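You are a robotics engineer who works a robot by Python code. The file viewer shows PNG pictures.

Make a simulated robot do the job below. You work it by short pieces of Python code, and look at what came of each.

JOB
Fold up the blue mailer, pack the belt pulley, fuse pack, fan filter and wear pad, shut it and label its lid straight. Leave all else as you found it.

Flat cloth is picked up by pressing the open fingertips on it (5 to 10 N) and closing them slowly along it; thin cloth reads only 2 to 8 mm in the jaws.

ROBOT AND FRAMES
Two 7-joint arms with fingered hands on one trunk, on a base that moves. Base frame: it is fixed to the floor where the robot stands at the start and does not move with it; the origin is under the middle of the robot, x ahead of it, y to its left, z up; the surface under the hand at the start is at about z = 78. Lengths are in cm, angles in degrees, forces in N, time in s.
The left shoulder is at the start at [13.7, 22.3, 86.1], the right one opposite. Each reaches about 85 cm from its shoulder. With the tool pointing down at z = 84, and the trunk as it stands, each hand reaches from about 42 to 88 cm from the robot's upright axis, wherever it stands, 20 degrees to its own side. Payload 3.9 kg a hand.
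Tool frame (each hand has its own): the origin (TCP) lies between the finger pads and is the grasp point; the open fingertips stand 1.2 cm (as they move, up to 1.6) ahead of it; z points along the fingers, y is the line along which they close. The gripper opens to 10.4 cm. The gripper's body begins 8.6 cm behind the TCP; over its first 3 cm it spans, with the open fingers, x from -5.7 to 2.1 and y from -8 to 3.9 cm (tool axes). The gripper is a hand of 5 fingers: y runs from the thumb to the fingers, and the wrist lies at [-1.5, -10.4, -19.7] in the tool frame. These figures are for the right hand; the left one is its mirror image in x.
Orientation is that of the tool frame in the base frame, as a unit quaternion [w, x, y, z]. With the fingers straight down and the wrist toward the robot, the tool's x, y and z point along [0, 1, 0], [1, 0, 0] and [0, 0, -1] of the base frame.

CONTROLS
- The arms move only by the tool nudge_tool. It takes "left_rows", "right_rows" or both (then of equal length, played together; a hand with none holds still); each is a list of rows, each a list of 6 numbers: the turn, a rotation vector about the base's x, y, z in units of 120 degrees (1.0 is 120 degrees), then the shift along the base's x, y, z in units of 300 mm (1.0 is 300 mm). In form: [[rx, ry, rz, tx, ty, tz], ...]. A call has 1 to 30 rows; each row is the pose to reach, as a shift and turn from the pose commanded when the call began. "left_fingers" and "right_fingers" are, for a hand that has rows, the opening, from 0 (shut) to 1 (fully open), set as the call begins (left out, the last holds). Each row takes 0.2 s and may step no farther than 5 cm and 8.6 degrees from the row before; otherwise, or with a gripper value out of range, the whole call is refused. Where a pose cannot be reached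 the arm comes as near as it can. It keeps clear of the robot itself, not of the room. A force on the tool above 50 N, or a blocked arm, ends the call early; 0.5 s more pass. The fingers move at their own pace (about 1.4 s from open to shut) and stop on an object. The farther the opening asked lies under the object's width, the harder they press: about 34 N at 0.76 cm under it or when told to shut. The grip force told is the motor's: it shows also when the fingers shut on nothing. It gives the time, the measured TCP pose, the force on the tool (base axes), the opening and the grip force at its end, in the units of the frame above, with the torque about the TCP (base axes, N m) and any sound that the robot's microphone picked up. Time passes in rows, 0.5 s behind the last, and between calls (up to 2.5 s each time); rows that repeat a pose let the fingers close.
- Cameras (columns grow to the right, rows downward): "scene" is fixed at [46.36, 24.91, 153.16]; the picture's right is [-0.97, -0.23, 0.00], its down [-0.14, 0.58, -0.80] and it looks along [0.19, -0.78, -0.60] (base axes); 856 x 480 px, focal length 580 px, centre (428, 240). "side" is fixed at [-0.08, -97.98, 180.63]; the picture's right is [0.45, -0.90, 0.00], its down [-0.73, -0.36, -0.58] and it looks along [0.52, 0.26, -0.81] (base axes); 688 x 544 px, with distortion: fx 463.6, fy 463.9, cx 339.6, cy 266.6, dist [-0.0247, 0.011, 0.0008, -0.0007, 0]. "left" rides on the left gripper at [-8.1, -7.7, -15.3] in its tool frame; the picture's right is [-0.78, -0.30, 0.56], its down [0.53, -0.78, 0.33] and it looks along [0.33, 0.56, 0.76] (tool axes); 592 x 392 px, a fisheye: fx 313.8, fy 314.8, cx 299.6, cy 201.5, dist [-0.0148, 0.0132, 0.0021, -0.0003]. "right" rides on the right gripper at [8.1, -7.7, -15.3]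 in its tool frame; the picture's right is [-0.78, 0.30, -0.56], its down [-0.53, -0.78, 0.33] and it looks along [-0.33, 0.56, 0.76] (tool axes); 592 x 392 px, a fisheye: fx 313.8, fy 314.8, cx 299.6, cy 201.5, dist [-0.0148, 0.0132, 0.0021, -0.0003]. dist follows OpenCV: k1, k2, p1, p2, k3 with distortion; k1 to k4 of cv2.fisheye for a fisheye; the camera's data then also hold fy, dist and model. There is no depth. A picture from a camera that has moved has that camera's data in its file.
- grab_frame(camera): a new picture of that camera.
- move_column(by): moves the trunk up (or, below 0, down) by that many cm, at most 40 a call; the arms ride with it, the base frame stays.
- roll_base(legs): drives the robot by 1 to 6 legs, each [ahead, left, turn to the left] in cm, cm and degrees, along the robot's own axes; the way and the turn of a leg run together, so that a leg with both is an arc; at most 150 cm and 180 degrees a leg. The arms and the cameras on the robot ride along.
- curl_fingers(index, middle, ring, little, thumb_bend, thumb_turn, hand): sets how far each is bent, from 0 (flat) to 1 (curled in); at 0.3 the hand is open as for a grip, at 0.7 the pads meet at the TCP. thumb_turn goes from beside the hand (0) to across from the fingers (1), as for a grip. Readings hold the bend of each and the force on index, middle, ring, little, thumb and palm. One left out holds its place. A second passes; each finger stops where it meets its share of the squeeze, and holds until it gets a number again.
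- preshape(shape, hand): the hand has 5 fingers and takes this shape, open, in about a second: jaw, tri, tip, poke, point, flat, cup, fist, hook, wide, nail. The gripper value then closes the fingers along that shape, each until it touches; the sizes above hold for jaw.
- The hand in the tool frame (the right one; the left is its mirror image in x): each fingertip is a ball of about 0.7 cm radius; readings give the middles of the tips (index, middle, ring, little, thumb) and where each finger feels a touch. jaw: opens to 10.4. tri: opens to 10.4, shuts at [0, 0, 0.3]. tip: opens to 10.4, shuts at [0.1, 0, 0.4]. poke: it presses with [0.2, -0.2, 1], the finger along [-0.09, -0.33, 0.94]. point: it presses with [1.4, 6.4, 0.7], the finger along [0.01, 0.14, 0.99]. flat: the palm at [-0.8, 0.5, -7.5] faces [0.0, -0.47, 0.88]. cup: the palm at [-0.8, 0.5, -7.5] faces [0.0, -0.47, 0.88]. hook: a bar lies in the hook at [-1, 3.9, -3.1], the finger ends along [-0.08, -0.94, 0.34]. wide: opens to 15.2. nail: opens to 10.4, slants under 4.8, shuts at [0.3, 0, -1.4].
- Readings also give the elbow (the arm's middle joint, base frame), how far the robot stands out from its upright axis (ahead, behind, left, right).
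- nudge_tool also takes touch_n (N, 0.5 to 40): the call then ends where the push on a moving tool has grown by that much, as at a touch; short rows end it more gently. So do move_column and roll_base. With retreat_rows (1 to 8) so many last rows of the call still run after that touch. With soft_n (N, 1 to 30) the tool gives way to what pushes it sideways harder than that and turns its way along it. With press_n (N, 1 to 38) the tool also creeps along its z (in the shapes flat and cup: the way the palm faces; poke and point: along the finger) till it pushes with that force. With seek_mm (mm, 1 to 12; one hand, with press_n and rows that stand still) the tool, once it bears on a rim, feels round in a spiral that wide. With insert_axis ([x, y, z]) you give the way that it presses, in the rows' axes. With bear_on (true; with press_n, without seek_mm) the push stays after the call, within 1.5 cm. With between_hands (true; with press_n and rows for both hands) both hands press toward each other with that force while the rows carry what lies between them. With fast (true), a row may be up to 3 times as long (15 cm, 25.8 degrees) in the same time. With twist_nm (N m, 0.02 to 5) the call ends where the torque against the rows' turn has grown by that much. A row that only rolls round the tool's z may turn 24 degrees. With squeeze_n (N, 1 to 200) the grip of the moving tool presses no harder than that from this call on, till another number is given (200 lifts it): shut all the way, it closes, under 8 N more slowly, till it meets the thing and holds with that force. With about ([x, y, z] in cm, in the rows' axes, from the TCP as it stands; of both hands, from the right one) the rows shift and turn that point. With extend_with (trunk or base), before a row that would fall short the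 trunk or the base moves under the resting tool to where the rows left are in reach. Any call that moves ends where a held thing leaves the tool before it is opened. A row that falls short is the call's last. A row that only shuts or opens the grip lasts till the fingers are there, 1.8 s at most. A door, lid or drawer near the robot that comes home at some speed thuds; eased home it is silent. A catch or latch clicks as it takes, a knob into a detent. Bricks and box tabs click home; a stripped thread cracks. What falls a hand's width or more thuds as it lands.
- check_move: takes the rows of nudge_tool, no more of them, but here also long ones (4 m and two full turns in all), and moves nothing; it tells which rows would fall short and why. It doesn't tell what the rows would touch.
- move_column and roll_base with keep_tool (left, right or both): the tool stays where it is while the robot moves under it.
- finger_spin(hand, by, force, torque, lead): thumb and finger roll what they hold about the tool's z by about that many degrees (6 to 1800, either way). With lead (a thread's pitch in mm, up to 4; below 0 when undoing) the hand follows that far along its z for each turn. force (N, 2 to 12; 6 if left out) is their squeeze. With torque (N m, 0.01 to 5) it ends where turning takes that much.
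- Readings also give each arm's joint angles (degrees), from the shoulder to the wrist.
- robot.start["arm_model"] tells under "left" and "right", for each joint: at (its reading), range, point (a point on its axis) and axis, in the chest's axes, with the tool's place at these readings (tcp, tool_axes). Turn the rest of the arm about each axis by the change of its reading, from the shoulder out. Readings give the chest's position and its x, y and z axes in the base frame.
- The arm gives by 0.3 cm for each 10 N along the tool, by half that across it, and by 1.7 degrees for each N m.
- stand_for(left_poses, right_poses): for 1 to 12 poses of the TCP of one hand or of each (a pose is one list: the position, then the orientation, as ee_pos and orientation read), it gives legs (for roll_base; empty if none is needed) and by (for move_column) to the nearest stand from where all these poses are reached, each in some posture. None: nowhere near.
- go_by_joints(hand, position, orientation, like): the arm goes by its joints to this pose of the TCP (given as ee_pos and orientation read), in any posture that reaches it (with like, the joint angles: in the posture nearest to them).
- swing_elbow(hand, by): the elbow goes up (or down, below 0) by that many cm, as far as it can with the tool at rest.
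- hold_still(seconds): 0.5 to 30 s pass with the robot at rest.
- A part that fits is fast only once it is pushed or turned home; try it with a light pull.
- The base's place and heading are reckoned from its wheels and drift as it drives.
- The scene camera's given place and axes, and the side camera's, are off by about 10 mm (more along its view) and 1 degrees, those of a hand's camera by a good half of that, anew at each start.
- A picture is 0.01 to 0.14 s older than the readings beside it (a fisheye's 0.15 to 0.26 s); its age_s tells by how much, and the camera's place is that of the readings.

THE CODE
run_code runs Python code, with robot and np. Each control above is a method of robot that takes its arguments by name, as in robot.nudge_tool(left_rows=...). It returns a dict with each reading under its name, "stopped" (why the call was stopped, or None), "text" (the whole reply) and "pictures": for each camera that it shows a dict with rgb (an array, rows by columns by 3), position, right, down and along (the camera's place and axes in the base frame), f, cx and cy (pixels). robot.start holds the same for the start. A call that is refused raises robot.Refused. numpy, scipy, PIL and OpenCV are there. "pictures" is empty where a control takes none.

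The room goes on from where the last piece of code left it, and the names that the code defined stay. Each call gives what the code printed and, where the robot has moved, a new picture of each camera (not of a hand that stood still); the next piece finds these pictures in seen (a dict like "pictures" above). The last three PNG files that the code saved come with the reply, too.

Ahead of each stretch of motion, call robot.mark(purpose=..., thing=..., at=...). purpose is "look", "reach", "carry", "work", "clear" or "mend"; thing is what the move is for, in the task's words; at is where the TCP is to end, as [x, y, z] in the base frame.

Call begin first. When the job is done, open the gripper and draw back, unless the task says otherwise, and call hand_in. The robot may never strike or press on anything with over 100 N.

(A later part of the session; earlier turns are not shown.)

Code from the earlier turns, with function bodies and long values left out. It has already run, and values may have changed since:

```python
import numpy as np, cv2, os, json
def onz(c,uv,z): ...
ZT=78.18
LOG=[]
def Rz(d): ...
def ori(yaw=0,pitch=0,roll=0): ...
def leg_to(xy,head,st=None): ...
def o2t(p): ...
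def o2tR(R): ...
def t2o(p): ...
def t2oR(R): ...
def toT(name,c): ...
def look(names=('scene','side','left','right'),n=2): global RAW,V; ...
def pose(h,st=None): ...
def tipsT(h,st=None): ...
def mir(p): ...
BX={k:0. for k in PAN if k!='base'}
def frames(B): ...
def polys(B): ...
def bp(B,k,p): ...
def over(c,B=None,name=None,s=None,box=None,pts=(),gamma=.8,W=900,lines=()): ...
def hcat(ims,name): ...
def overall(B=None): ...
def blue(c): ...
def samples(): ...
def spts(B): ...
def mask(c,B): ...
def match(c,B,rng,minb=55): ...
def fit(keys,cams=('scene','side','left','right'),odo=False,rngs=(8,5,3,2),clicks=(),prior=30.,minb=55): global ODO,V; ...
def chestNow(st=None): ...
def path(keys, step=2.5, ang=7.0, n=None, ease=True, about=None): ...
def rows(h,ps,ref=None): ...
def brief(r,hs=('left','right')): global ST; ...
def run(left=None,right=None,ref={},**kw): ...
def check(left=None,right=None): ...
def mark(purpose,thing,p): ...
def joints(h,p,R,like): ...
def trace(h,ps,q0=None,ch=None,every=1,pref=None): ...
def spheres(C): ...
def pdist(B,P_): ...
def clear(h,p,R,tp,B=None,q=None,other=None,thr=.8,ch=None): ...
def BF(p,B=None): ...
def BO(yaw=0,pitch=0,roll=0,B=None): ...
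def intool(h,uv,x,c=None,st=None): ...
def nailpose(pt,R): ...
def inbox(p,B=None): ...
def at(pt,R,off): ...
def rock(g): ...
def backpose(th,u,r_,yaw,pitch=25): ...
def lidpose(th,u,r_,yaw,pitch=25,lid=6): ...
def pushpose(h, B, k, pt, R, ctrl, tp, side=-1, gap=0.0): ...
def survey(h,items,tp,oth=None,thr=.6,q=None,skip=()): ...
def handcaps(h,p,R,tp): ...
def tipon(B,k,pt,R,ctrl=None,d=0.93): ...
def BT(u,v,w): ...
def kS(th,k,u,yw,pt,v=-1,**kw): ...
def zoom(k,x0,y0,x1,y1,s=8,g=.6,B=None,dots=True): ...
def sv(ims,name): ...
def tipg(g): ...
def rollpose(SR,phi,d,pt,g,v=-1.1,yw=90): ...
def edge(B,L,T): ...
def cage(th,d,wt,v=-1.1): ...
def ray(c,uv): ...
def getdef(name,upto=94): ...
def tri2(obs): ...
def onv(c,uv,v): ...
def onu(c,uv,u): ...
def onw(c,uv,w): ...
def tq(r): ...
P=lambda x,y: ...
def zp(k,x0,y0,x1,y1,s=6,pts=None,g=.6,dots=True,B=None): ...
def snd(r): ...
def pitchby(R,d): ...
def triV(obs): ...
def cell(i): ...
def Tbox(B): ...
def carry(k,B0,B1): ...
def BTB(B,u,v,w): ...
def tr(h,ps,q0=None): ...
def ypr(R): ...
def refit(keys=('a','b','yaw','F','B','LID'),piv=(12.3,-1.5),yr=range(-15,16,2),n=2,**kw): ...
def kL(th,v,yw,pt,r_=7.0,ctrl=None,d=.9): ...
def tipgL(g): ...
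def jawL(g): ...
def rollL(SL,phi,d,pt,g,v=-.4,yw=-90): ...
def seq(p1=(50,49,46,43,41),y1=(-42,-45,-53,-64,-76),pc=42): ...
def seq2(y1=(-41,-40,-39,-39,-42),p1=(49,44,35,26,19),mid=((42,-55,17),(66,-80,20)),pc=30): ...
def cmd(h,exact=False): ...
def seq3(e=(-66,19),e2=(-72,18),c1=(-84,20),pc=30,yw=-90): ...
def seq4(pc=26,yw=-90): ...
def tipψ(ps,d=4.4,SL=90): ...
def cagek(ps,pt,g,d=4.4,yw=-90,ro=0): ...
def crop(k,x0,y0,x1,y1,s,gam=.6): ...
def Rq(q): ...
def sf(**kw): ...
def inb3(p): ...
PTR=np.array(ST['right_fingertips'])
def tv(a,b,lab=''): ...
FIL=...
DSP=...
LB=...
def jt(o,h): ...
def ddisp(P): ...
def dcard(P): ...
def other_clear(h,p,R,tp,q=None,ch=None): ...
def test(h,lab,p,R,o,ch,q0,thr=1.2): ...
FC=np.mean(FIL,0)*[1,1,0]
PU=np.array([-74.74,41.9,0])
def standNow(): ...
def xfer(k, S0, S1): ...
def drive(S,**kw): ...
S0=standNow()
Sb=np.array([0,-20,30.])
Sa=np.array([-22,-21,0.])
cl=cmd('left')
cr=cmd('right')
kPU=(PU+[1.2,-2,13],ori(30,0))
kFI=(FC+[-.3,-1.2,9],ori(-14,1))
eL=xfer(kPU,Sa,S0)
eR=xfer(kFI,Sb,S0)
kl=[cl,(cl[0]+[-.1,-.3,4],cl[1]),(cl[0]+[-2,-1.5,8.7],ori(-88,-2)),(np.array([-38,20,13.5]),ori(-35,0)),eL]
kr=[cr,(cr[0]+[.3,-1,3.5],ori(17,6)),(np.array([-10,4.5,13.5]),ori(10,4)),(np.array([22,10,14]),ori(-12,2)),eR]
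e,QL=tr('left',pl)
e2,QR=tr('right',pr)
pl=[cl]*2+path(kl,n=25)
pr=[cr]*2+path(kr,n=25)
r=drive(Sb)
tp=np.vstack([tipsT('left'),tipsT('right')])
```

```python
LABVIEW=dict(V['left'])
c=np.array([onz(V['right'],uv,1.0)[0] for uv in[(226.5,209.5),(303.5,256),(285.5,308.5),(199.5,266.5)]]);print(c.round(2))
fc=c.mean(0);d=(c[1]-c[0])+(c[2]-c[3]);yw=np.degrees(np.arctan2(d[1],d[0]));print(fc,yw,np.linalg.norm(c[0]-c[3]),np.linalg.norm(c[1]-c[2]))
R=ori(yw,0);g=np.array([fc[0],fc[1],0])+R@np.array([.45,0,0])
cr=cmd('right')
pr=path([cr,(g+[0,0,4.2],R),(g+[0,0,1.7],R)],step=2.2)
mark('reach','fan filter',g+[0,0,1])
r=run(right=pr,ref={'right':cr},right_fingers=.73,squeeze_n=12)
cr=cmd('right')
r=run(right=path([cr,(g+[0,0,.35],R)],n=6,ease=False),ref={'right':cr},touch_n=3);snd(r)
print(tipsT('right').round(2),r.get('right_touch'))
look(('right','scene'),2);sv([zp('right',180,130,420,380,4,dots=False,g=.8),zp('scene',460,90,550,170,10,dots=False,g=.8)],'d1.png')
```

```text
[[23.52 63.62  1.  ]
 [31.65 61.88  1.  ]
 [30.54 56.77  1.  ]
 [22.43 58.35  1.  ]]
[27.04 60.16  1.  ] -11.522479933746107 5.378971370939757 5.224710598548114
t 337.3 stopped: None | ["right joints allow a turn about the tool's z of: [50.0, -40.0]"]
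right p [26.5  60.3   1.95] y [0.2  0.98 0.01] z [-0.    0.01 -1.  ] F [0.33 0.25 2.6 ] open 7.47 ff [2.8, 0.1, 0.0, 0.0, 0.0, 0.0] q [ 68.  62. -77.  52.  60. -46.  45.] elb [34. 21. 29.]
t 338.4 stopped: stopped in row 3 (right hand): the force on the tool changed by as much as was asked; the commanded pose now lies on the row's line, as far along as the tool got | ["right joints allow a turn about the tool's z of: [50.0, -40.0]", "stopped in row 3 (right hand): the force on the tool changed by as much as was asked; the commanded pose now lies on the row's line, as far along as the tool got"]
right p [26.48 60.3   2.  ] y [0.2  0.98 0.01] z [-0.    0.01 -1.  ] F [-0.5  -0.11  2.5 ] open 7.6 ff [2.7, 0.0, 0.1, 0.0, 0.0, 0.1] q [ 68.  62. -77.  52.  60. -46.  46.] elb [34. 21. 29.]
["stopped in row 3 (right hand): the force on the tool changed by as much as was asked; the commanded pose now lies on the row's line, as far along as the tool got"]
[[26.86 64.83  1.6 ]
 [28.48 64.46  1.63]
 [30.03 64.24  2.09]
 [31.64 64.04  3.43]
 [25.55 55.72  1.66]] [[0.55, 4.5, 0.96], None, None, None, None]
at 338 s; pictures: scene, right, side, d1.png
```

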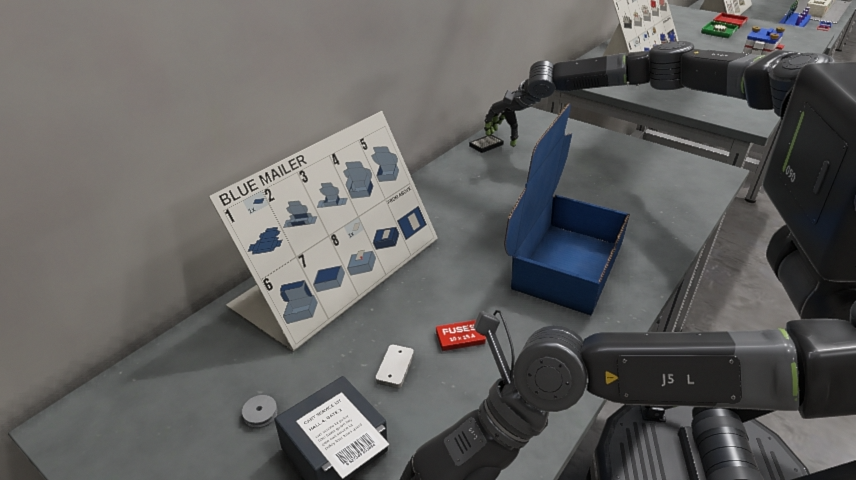

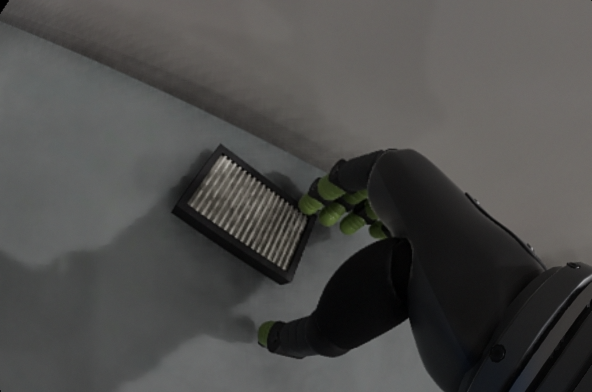

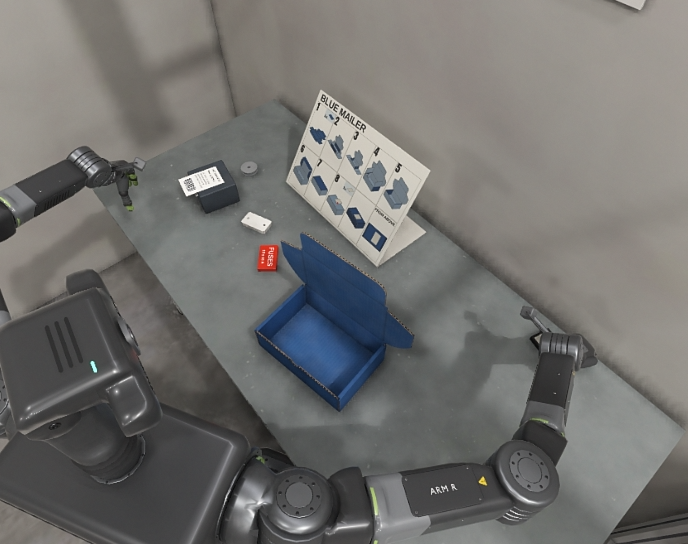

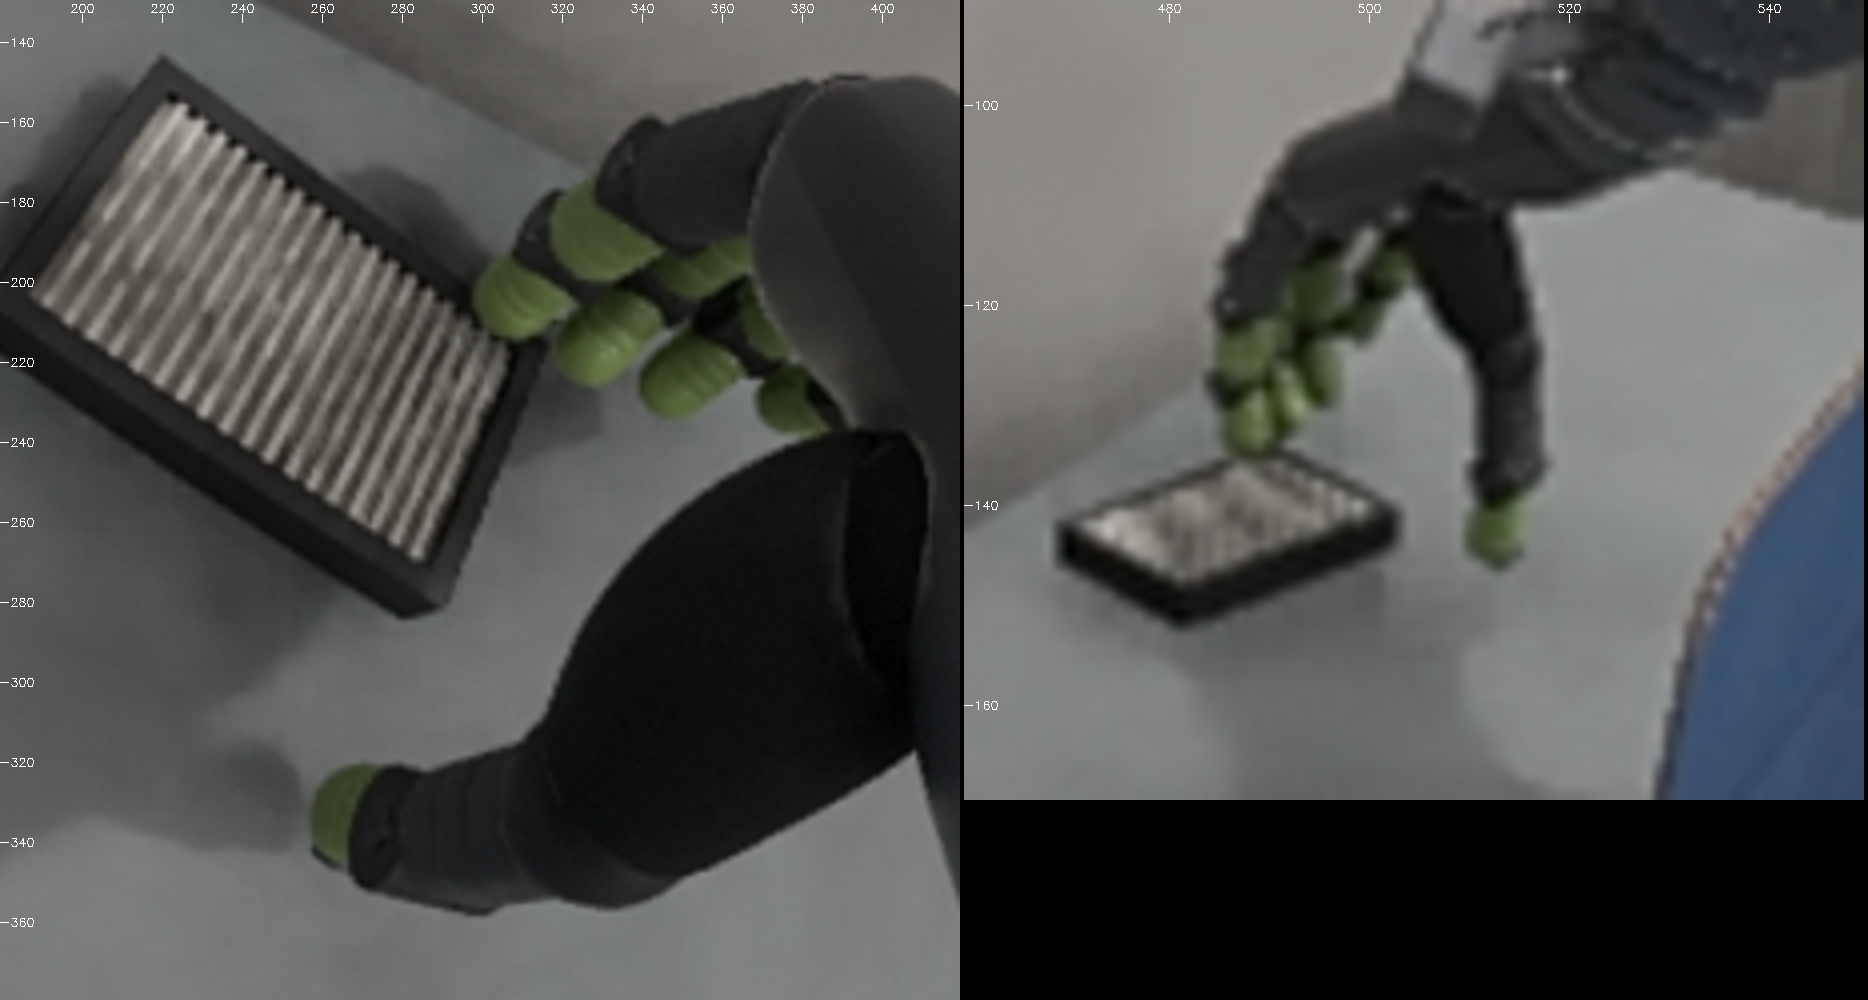

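```python
print(LOG[-3]['text'],'\n');print(LOG[-2]['text'],'\n')
print([(np.round(p,2),np.round(ypr(R_),1)) for p,R_ in pr])
look(n=3)
c=np.array([onz(V['right'],uv,1.0)[0] for uv in[(220.5,143.5),(317.5,213),(291,281),(175.5,204.5)]]);print(c.round(2))
print([onz(V['scene'],uv,1.1)[0].round(2) for uv in[(468.7,141.8),(503.3,140.7),(481.5,149.2)]])
print(rows('right',pr,(np.array([26.47,58.85,8.8]),ori(-14,-2))))
```

```text
time_s: 328.2
left_ee_pos: [51.74, -9.01, 91.14]
left_orientation: [0.0, 0.443, 0.896, 0.001]
left_wrist_force: [0.9, 0.9, -0.7]
left_moment: [0.01, 0.02, 0.0]
left_opening: 7.62
left_finger_force: 0.1
left_shape: jaw
left_bend: [0.4, 0.4, 0.4, 0.4, 0.41, 0.99]
left_finger forces: [0.1, 0.1, 0.1, 0.0, 0.0, 0.0]
left_fingertips: [[-0.59, 4.5, 0.42], [1.07, 4.51, 0.45], [2.83, 4.62, 0.01], [4.18, 4.82, -1.42], [-0.03, -4.7, 0.31]]
left_joint angles: [107.5, 57.9, -120.6, 67.9, 75.2, -48.0, 51.0]
left_elbow: [12.93, -16.65, 118.33]
right_ee_pos: [59.81, -123.07, 86.98]
right_orientation: [-0.011, 0.896, 0.445, -0.015]
right_wrist_force: [0.1, 0.4, -0.7]
right_moment: [0.01, 0.03, -0.02]
right_opening: 9.63
right_finger_force: 0.1
right_shape: jaw
right_bend: [0.31, 0.3, 0.3, 0.33, 0.34, 0.97]
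right_finger forces: [0.1, 0.1, 0.0, 0.0, 0.1, 0.1]
right_fingertips: [[0.58, 5.87, 0.3], [-1.16, 5.85, 0.34], [-2.62, 5.86, 0.03], [-4.21, 5.32, -1.66], [0.11, -5.91, 0.17]]
right_joint angles: [76.5, 66.4, -77.3, 61.6, 59.7, -58.6, 47.0]
right_elbow: [20.96, -116.81, 110.3]
trunk travel left (down, up): [-26.1, 13.0]
robot x, y, heading: [-2.12, -68.04, 7.1]
stands out: [67.0, 38.8, 58.8, 70.2]
chest position: [-3.29, -67.98, 114.64]
chest axes: [[0.9906, 0.121, -0.0645], [-0.1212, 0.9926, 0.0004], [0.0641, 0.0074, 0.9979]] 

time_s: 337.3
left_ee_pos: [51.67, -8.95, 91.17]
left_orientation: [0.001, 0.443, 0.896, 0.001]
left_wrist_force: [0.9, 0.7, -0.6]
left_moment: [-0.02, 0.02, -0.01]
left_opening: 7.62
left_finger_force: 0.1
left_shape: jaw
left_bend: [0.4, 0.4, 0.4, 0.4, 0.41, 0.99]
left_finger forces: [0.0, 0.1, 0.0, 0.0, 0.0, 0.0]
left_fingertips: [[-0.59, 4.5, 0.42], [1.07, 4.51, 0.45], [2.83, 4.62, 0.01], [4.18, 4.82, -1.42], [-0.03, -4.7, 0.31]]
left_joint angles: [107.5, 58.0, -120.6, 68.0, 75.1, -48.0, 51.1]
left_elbow: [12.56, -16.27, 117.87]
right_ee_pos: [61.13, -123.67, 80.13]
right_orientation: [0.002, 0.887, 0.462, 0.002]
right_wrist_force: [0.1, -0.4, 2.6]
right_moment: [-0.06, -0.13, -0.01]
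right_opening: 7.47
right_finger_force: 0.1
right_shape: jaw
right_bend: [0.41, 0.41, 0.4, 0.41, 0.42, 0.99]
right_finger forces: [2.8, 0.1, 0.0, 0.0, 0.0, 0.0]
right_fingertips: [[0.55, 4.51, 0.44], [-1.12, 4.47, 0.4], [-2.68, 4.57, -0.06], [-4.29, 4.71, -1.4], [0.01, -4.5, 0.34]]
right_touch: [[0.65, 4.51, 0.84], -, -, -, -]
right_joint angles: [68.5, 61.6, -76.9, 52.4, 59.9, -45.8, 45.4]
right_elbow: [22.51, -115.23, 107.39]
right joints allow a turn about the tool's z of: [50.0, -40.0]
trunk travel left (down, up): [-26.1, 13.0]
robot x, y, heading: [-2.11, -68.04, 7.1]
stands out: [66.9, 38.8, 58.9, 70.4]
chest position: [-3.39, -67.9, 114.71]
chest axes: [[0.9906, 0.1209, -0.0632], [-0.1211, 0.9926, -0.0002], [0.0628, 0.0079, 0.998]] 

[(array([26.51, 59.27,  7.95]), array([-13.4,  -1.5,  -0.8])), (array([26.57, 59.94,  6.21]), array([-12.5,  -0.8,  -0.4])), (array([26.59, 60.24,  4.44]), array([-11.6,  -0.1,  -0. ])), (array([26.59, 60.24,  2.62]), array([-11.5,   0. ,   0. ])), (array([26.59, 60.24,  1.7 ]), array([-11.5,   0. ,   0. ]))]
[[19.94 66.52  1.  ]
 [28.11 64.7   1.  ]
 [26.8  59.29  1.  ]
 [18.58 61.32  1.  ]]
[array([20.32, 66.46,  1.1 ]), array([26.83, 59.09,  1.1 ]), array([18.8, 61.2,  1.1])]
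[[-0.007559198425360509, 0.0008578772923153132, 0.0048546558015146925, 0.012349173208068009, -0.006614079647693908, -0.02844813226266609], [-0.00861585883364697, -0.005864938464268045, 0.012261096470173817, 0.03198097394750074, -0.017276658155736868, -0.08637991136872784], [-0.009671989607772106, -0.012588005318742757, 0.019667384781879845, 0.04092569328271859, -0.02213478469288172, -0.14546994680379774], [-0.009811202562292638, -0.013474470839068097, 0.020643904001743135, 0.04106233383228428, -0.02220899798622516, -0.2058886945245201], [-0.009811202562292638, -0.013474470839068097, 0.020643904001743135, 0.04106233383228428, -0.02220899798622516, -0.23666666666666647]]
at 338 s; pictures: none, as the robot has not moved
```

```python
print('table back edge',[onz(V['right'],uv,0)[0].round(1) for uv in[(330,171),(260,136),(100,62)]],[onz(V['side'],uv,0)[0].round(1) for uv in[(500,280),(600,358),(683,430)]])
fc=c.mean(0);d=(c[1]-c[0])+(c[2]-c[3]);yw=np.degrees(np.arctan2(d[1],d[0]));print(fc,yw)
R=ori(yw,0);g=np.array([fc[0],fc[1],0])+R@np.array([.45,0,0])
cr=cmd('right');print(cr[0])
pr=path([cr,(cr[0]+[-.5,.3,1.3],cr[1]),(g+[.6,-.4,3.1],R),(g+[0,0,1.7],R)],step=1.3)
print(len(pr),tr('right',pr+[(g+[0,0,.6],R)]))
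print(robot.check_move(right_rows=rows('right',pr+[(g+[0,0,.6],R)],cr))['text'][:400])
sv([zp('right',0,0,420,260,3,dots=False,g=.8)],'d1.png')
```

```text
table back edge [array([29.5, 69.6,  0. ]), array([22.8, 69.5,  0. ]), array([ 9.3, 69.3,  0. ])] [array([ 3.3, 69.2,  0. ]), array([32.9, 69.8,  0. ]), array([54.1, 68.6,  0. ])]
[23.36 62.96  1.  ] -13.217037882470938
[26.6  60.2   1.89]
6 (np.float64(4.7432386632872754e-14), array([[ 68.79,  61.11, -76.12,  51.69,  59.89, -46.38,  44.54],
       [ 69.63,  60.01, -75.68,  50.64,  59.56, -47.45,  44.2 ],
       [ 70.63,  56.77, -75.29,  46.4 ,  59.38, -47.98,  43.16],
       [ 71.66,  53.3 , -74.9 ,  41.53,  59.36, -48.24,  41.75],
       [ 71.59,  50.94, -74.55,  38.05,  59.44, -47.43,  40.73],
       [ 71.03,  49.67, -74.22,  36.05,  59.53, -46.48,  40.1 ],
       [ 70.07,  48.49, -73.84,  33.95,  59.77, -45.07,  39.41]]))
every row is in reach
right fingertips at the last pose, as now bent (base frame): [[69.0, -123.6, 78.3], [68.0, -125.0, 78.3], [67.2, -126.4, 78.7], [66.3, -127.7, 80.2], [61.3, -118.7, 78.5]]
at 338 s; pictures: scene, side, d1.png
```

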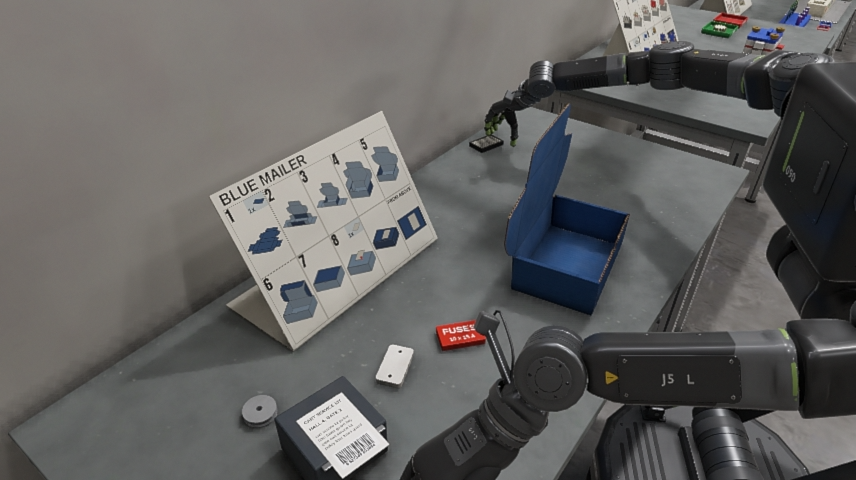

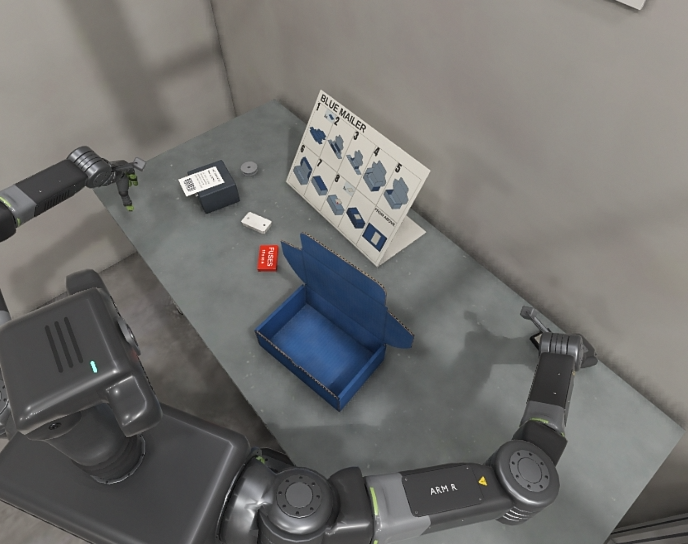

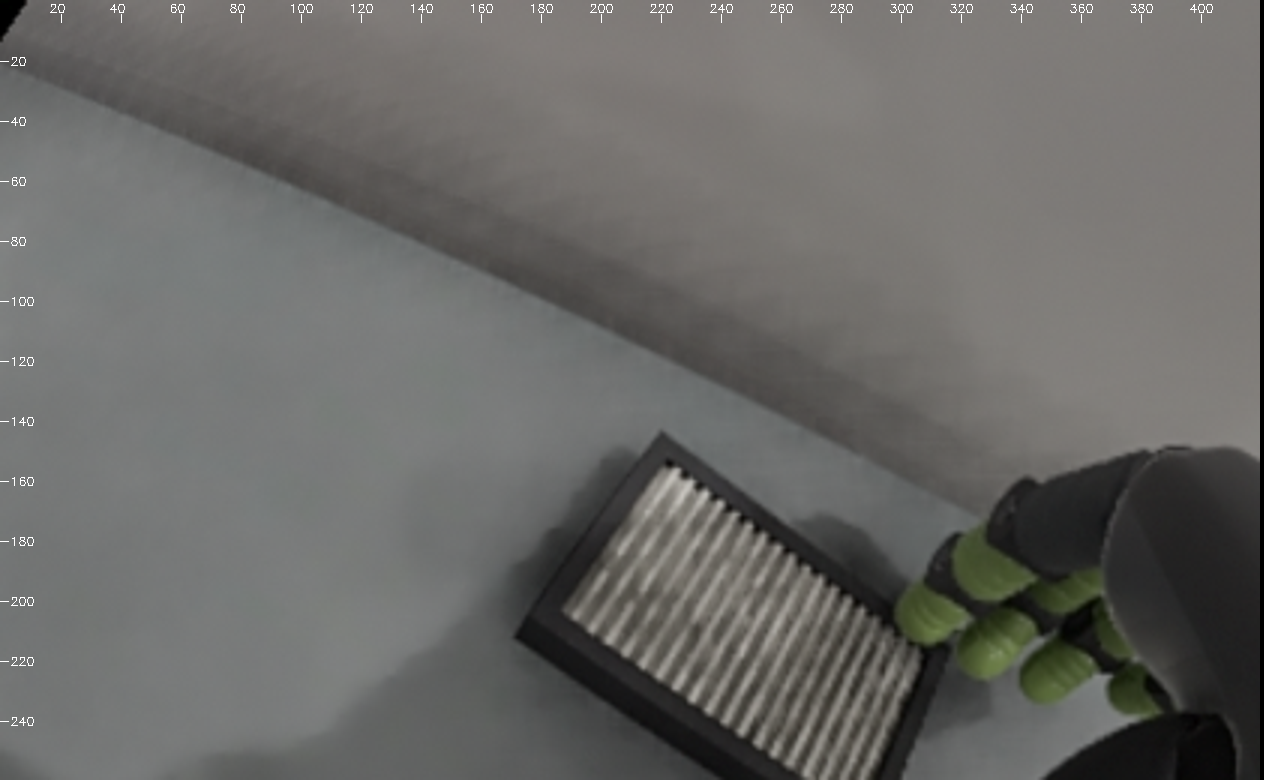

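```python
pr=path([cr,(cr[0]+[-.5,.3,1.2],cr[1]),(g+[.6,-.45,3.0],R),(g+[0,0,1.8],R)],step=1.5,ease=False)
mark('mend','fan filter (it had shifted)',g+[0,0,1])
r=run(right=pr,ref={'right':cr},right_fingers=.68)
look(('right',),1);im1=zp('right',180,130,420,380,4,dots=False,g=.8)
if max(r['right_finger forces'])<1:
    cr=cmd('right')
    r=run(right=path([cr,(g+[0,0,.3],R)],n=6,ease=False),ref={'right':cr},touch_n=3);snd(r)
print(tipsT('right').round(2),r.get('right_touch'))
look(('right','scene'),2);sv([zp('right',180,130,420,380,4,dots=False,g=.8),zp('scene',450,90,540,170,10,dots=False,g=.8)],'d1.png')
```

```text
t 339.8 stopped: None | ["right joints allow a turn about the tool's z of: [30.0, -20.0]"]
right p [22.87 62.98  1.63] y [ 0.23  0.97 -0.01] z [ 0.   -0.01 -1.  ] F [ 0.58 -0.08 -0.4 ] open 6.94 ff [0.0, 0.1, 0.0, 0.0, 0.0, 0.0] q [ 71.  51. -75.  39.  60. -47.  41.] elb [29. 24. 28.]
t 341.6 stopped: stopped in row 6 (right hand): the force on the tool changed by as much as was asked; the commanded pose now lies on the row's line, as far along as the tool got | ["right joints allow a turn about the tool's z of: [30.0, -20.0]", "stopped in row 6 (right hand): the force on the tool changed by as much as was asked; the commanded pose now lies on the row's line, as far along as the tool got"]
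right p [22.8  63.18  1.09] y [ 0.22  0.97 -0.  ] z [ 0.   -0.01 -1.  ] F [-0.86 -1.03  3.1 ] open 6.94 ff [0.0, 2.0, 0.0, 0.1, 0.0, 0.1] q [ 71.  50. -75.  36.  60. -46.  40.] elb [28. 24. 28.]
["stopped in row 6 (right hand): the force on the tool changed by as much as was asked; the commanded pose now lies on the row's line, as far along as the tool got"]
[[23.2  67.54  0.68]
 [24.82 67.    0.69]
 [26.38 66.76  1.14]
 [27.97 66.54  2.3 ]
 [21.8  58.96  0.78]] [None, [-0.82, 4.19, 1.19], None, None, None]
at 342 s; pictures: scene, right, side, d1.png
```

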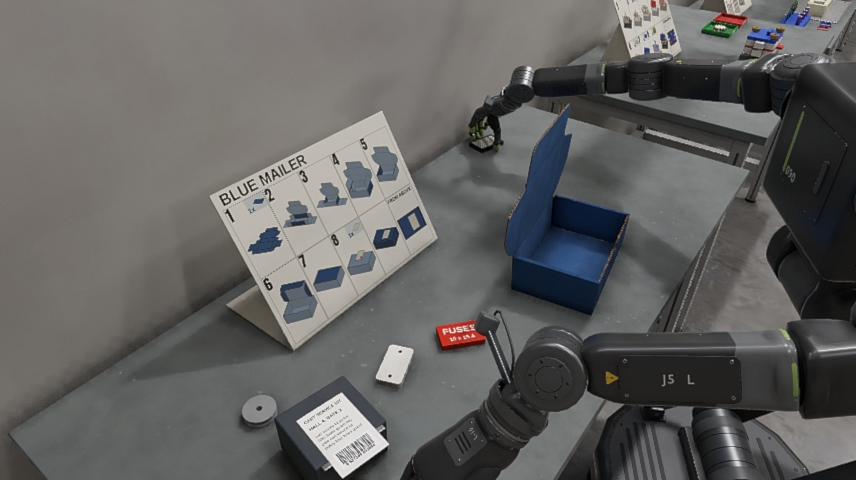

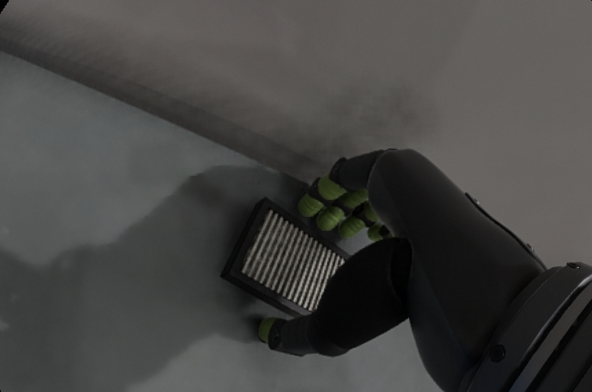

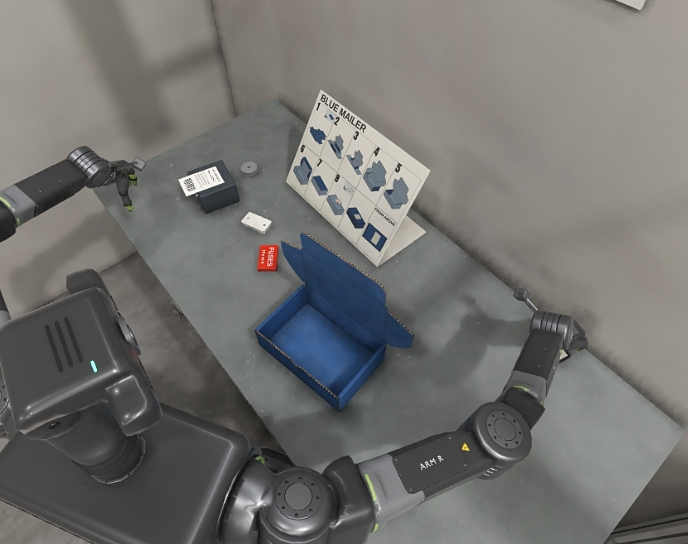

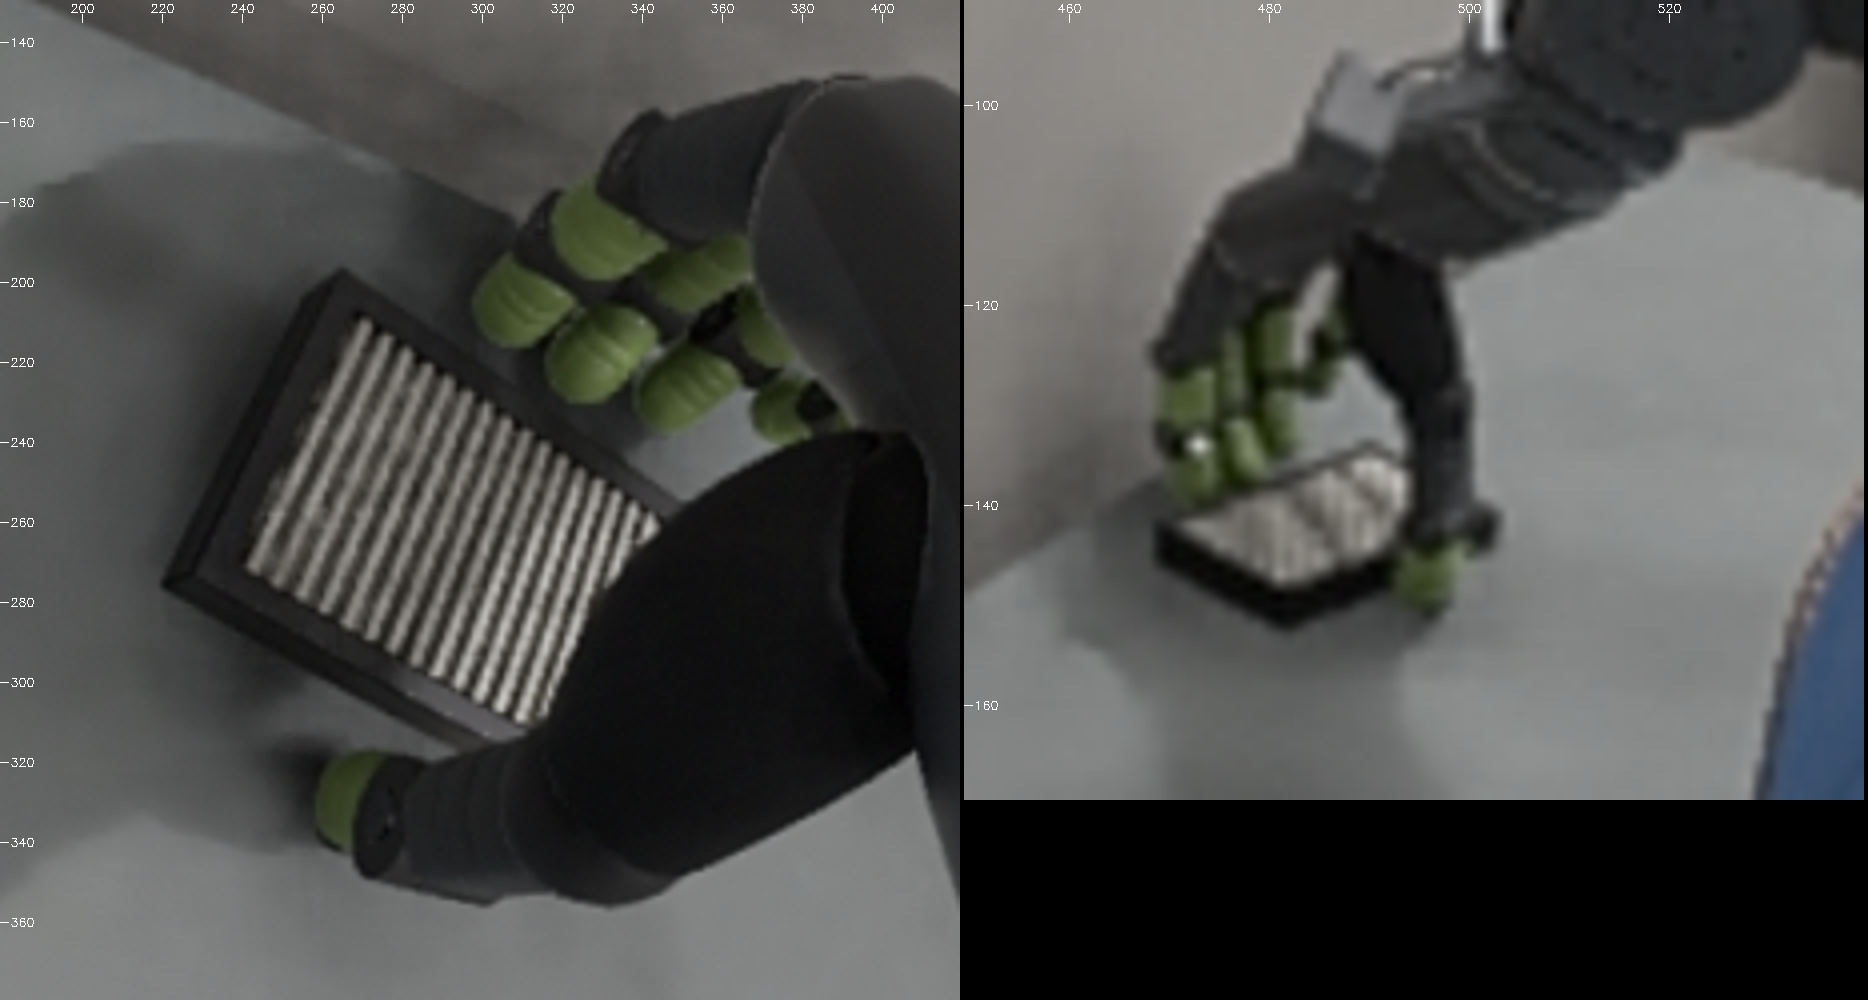

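```python
cr=cmd('right');k=(cr[0]+[0,0,.08],cr[1])
mark('reach','fan filter',k[0])
r=run(right=[k]*4,ref={'right':cr},right_fingers=.3,squeeze_n=14);snd(r);print(r['right_fingertips'],r.get('right_touch'))
if 4.6<r['right_opening']<5.8 and r['right_finger forces'][4]>2:
    Sn=standNow();cr=cmd('right')
    kW=xfer((np.array([24,22,14.]),ori(-5,0)),Sa,Sn);print(kW[0])
    pr=path([cr,(cr[0]+[0,-.6,3],cr[1]),(cr[0]+[-.5,-7,9],ori(-3,0)),kW],step=3)
    mark('carry','fan filter',kW[0])
    r=run(right=pr,ref={'right':cr});snd(r)
look(('right','scene'),2);sv([zp('right',180,130,420,380,4,dots=False,g=.8)],'d1.png')
```

```text
t 343.1 stopped: None | ["right joints allow a turn about the tool's z of: [30.0, -20.0]"]
right p [22.77 63.14  1.09] y [ 0.22  0.97 -0.01] z [ 0.   -0.01 -1.  ] F [-0.45  0.03  1.2 ] open 4.72 ff [8.4, 4.5, 2.0, 0.0, 14.2, 0.0] q [ 71.  50. -75.  37.  60. -46.  40.] elb [28. 24. 28.]
[]
[[0.62, 3.11, 0.46], [-1.13, 3.12, 0.41], [-2.84, 2.93, -0.01], [-4.33, 2.7, -1.24], [0.09, -3.31, 0.32]] [[0.59, 2.71, 0.4], [-1.02, 2.63, 0.53], [-2.72, 2.55, 0.0], None, [0.03, -2.81, 0.32]]
[18.33 40.58 14.  ]
t 345.9 stopped: None | ["right joints allow a turn about the tool's z of: [150.0, -180.0]"]
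right p [18.35 40.55 14.04] y [-0.43  0.9   0.01] z [-0.01  0.   -1.  ] F [-0.71  0.13 -0.8 ] open 4.7 ff [8.3, 3.8, 2.1, 0.0, 14.2, 0.1] q [ 68.  93. -70. 112.  70. -51.  32.] elb [46. 10. 37.]
[]
at 346 s; pictures: scene, right, side, d1.png
```

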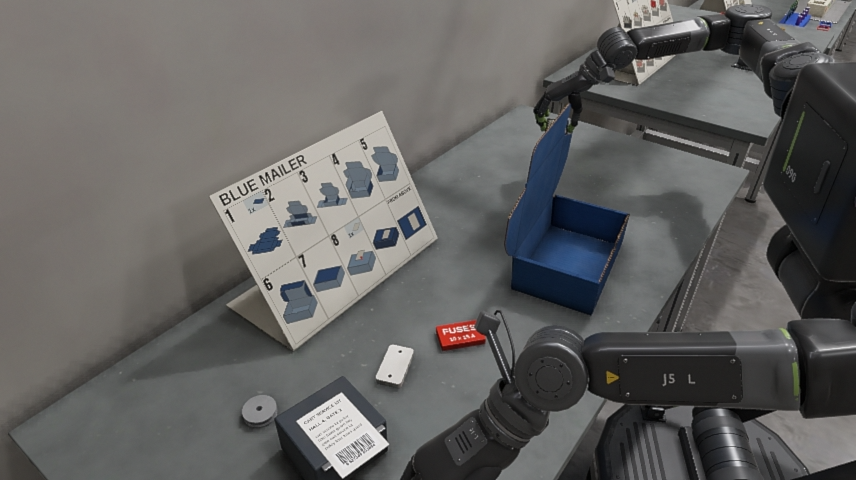

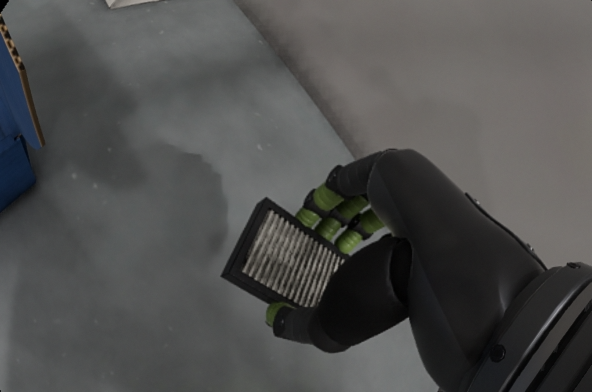

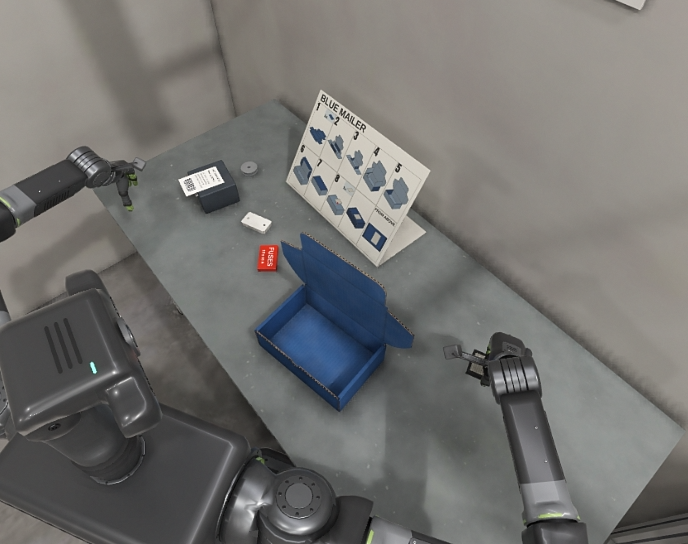

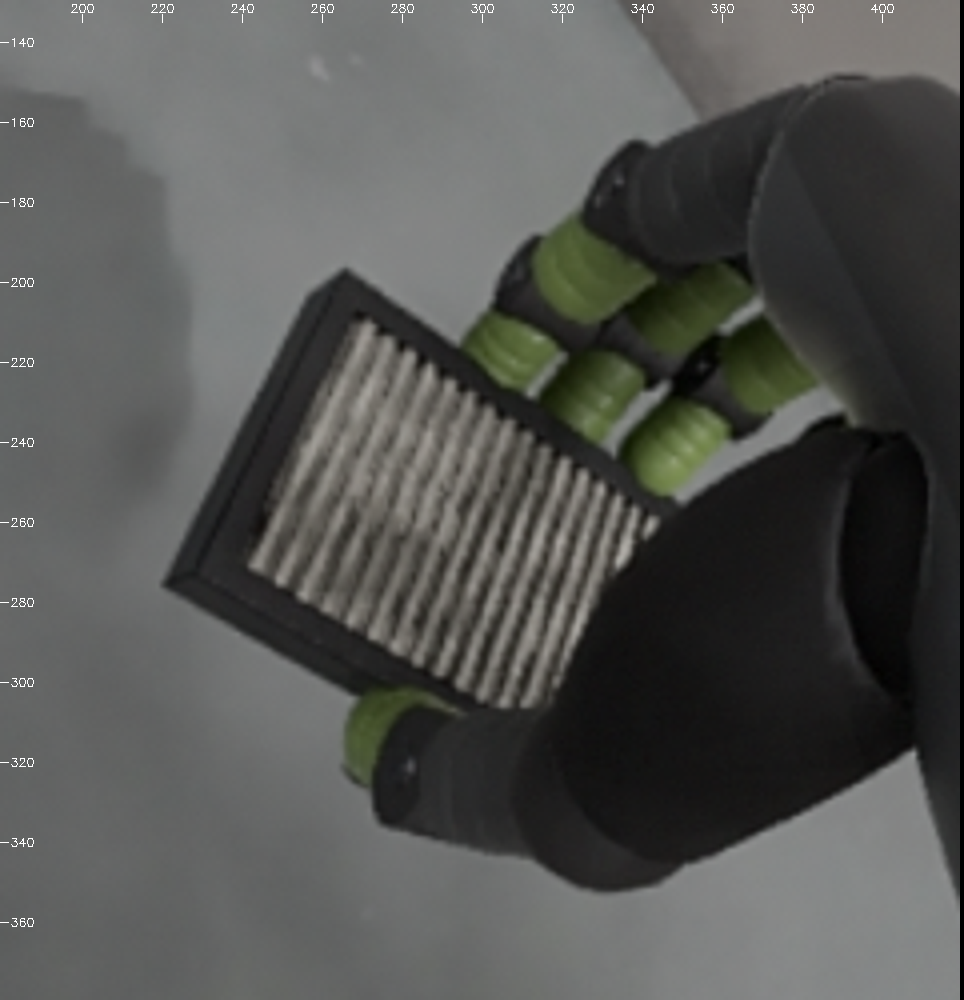

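```python
mark('reach','belt pulley',kPU[0])
r=drive(Sa)
look(n=3)
tp=np.vstack([tipsT('left'),tipsT('right')])
circ=np.array([PU+[2.65*np.cos(t),2.65*np.sin(t),1.5] for t in np.linspace(0,6.28,13)]+[PU+[0,0,1.5]])
sv([zp('side',160,110,300,250,6,pts=np.vstack([tp,circ]),dots=False,g=.8),zp('left',200,130,460,390,4,pts=np.vstack([tp,circ,DSP,LB]),dots=False,g=.8)],'d1.png')
```

```text
leg [  4.8  22.2 -30.4]
t 348.4 stopped: None | []
left p [-73.93  39.75  13.1 ] y [-0.5   0.87  0.01] z [-0.    0.01 -1.  ] F [ 0.17 -0.14 -0.4 ] open 7.62 ff [0.0, 0.0, 0.0, 0.1, 0.0, 0.0] q [ 107.   58. -121.   68.   75.  -48.   51.] elb [-71.   0.  40.]
right p [23.9  21.66 14.08] y [0.09 1.   0.  ] z [-0.    0.01 -1.  ] F [-0.63 -0.05 -0.2 ] open 4.7 ff [8.3, 3.7, 2.0, 0.0, 14.0, 0.1] q [ 69.  92. -70. 112.  70. -52.  32.] elb [ 33. -18.  37.]
[-22.35 -21.43  -0.2 ]
at 348 s; pictures: scene, right, left, side, d1.png
```

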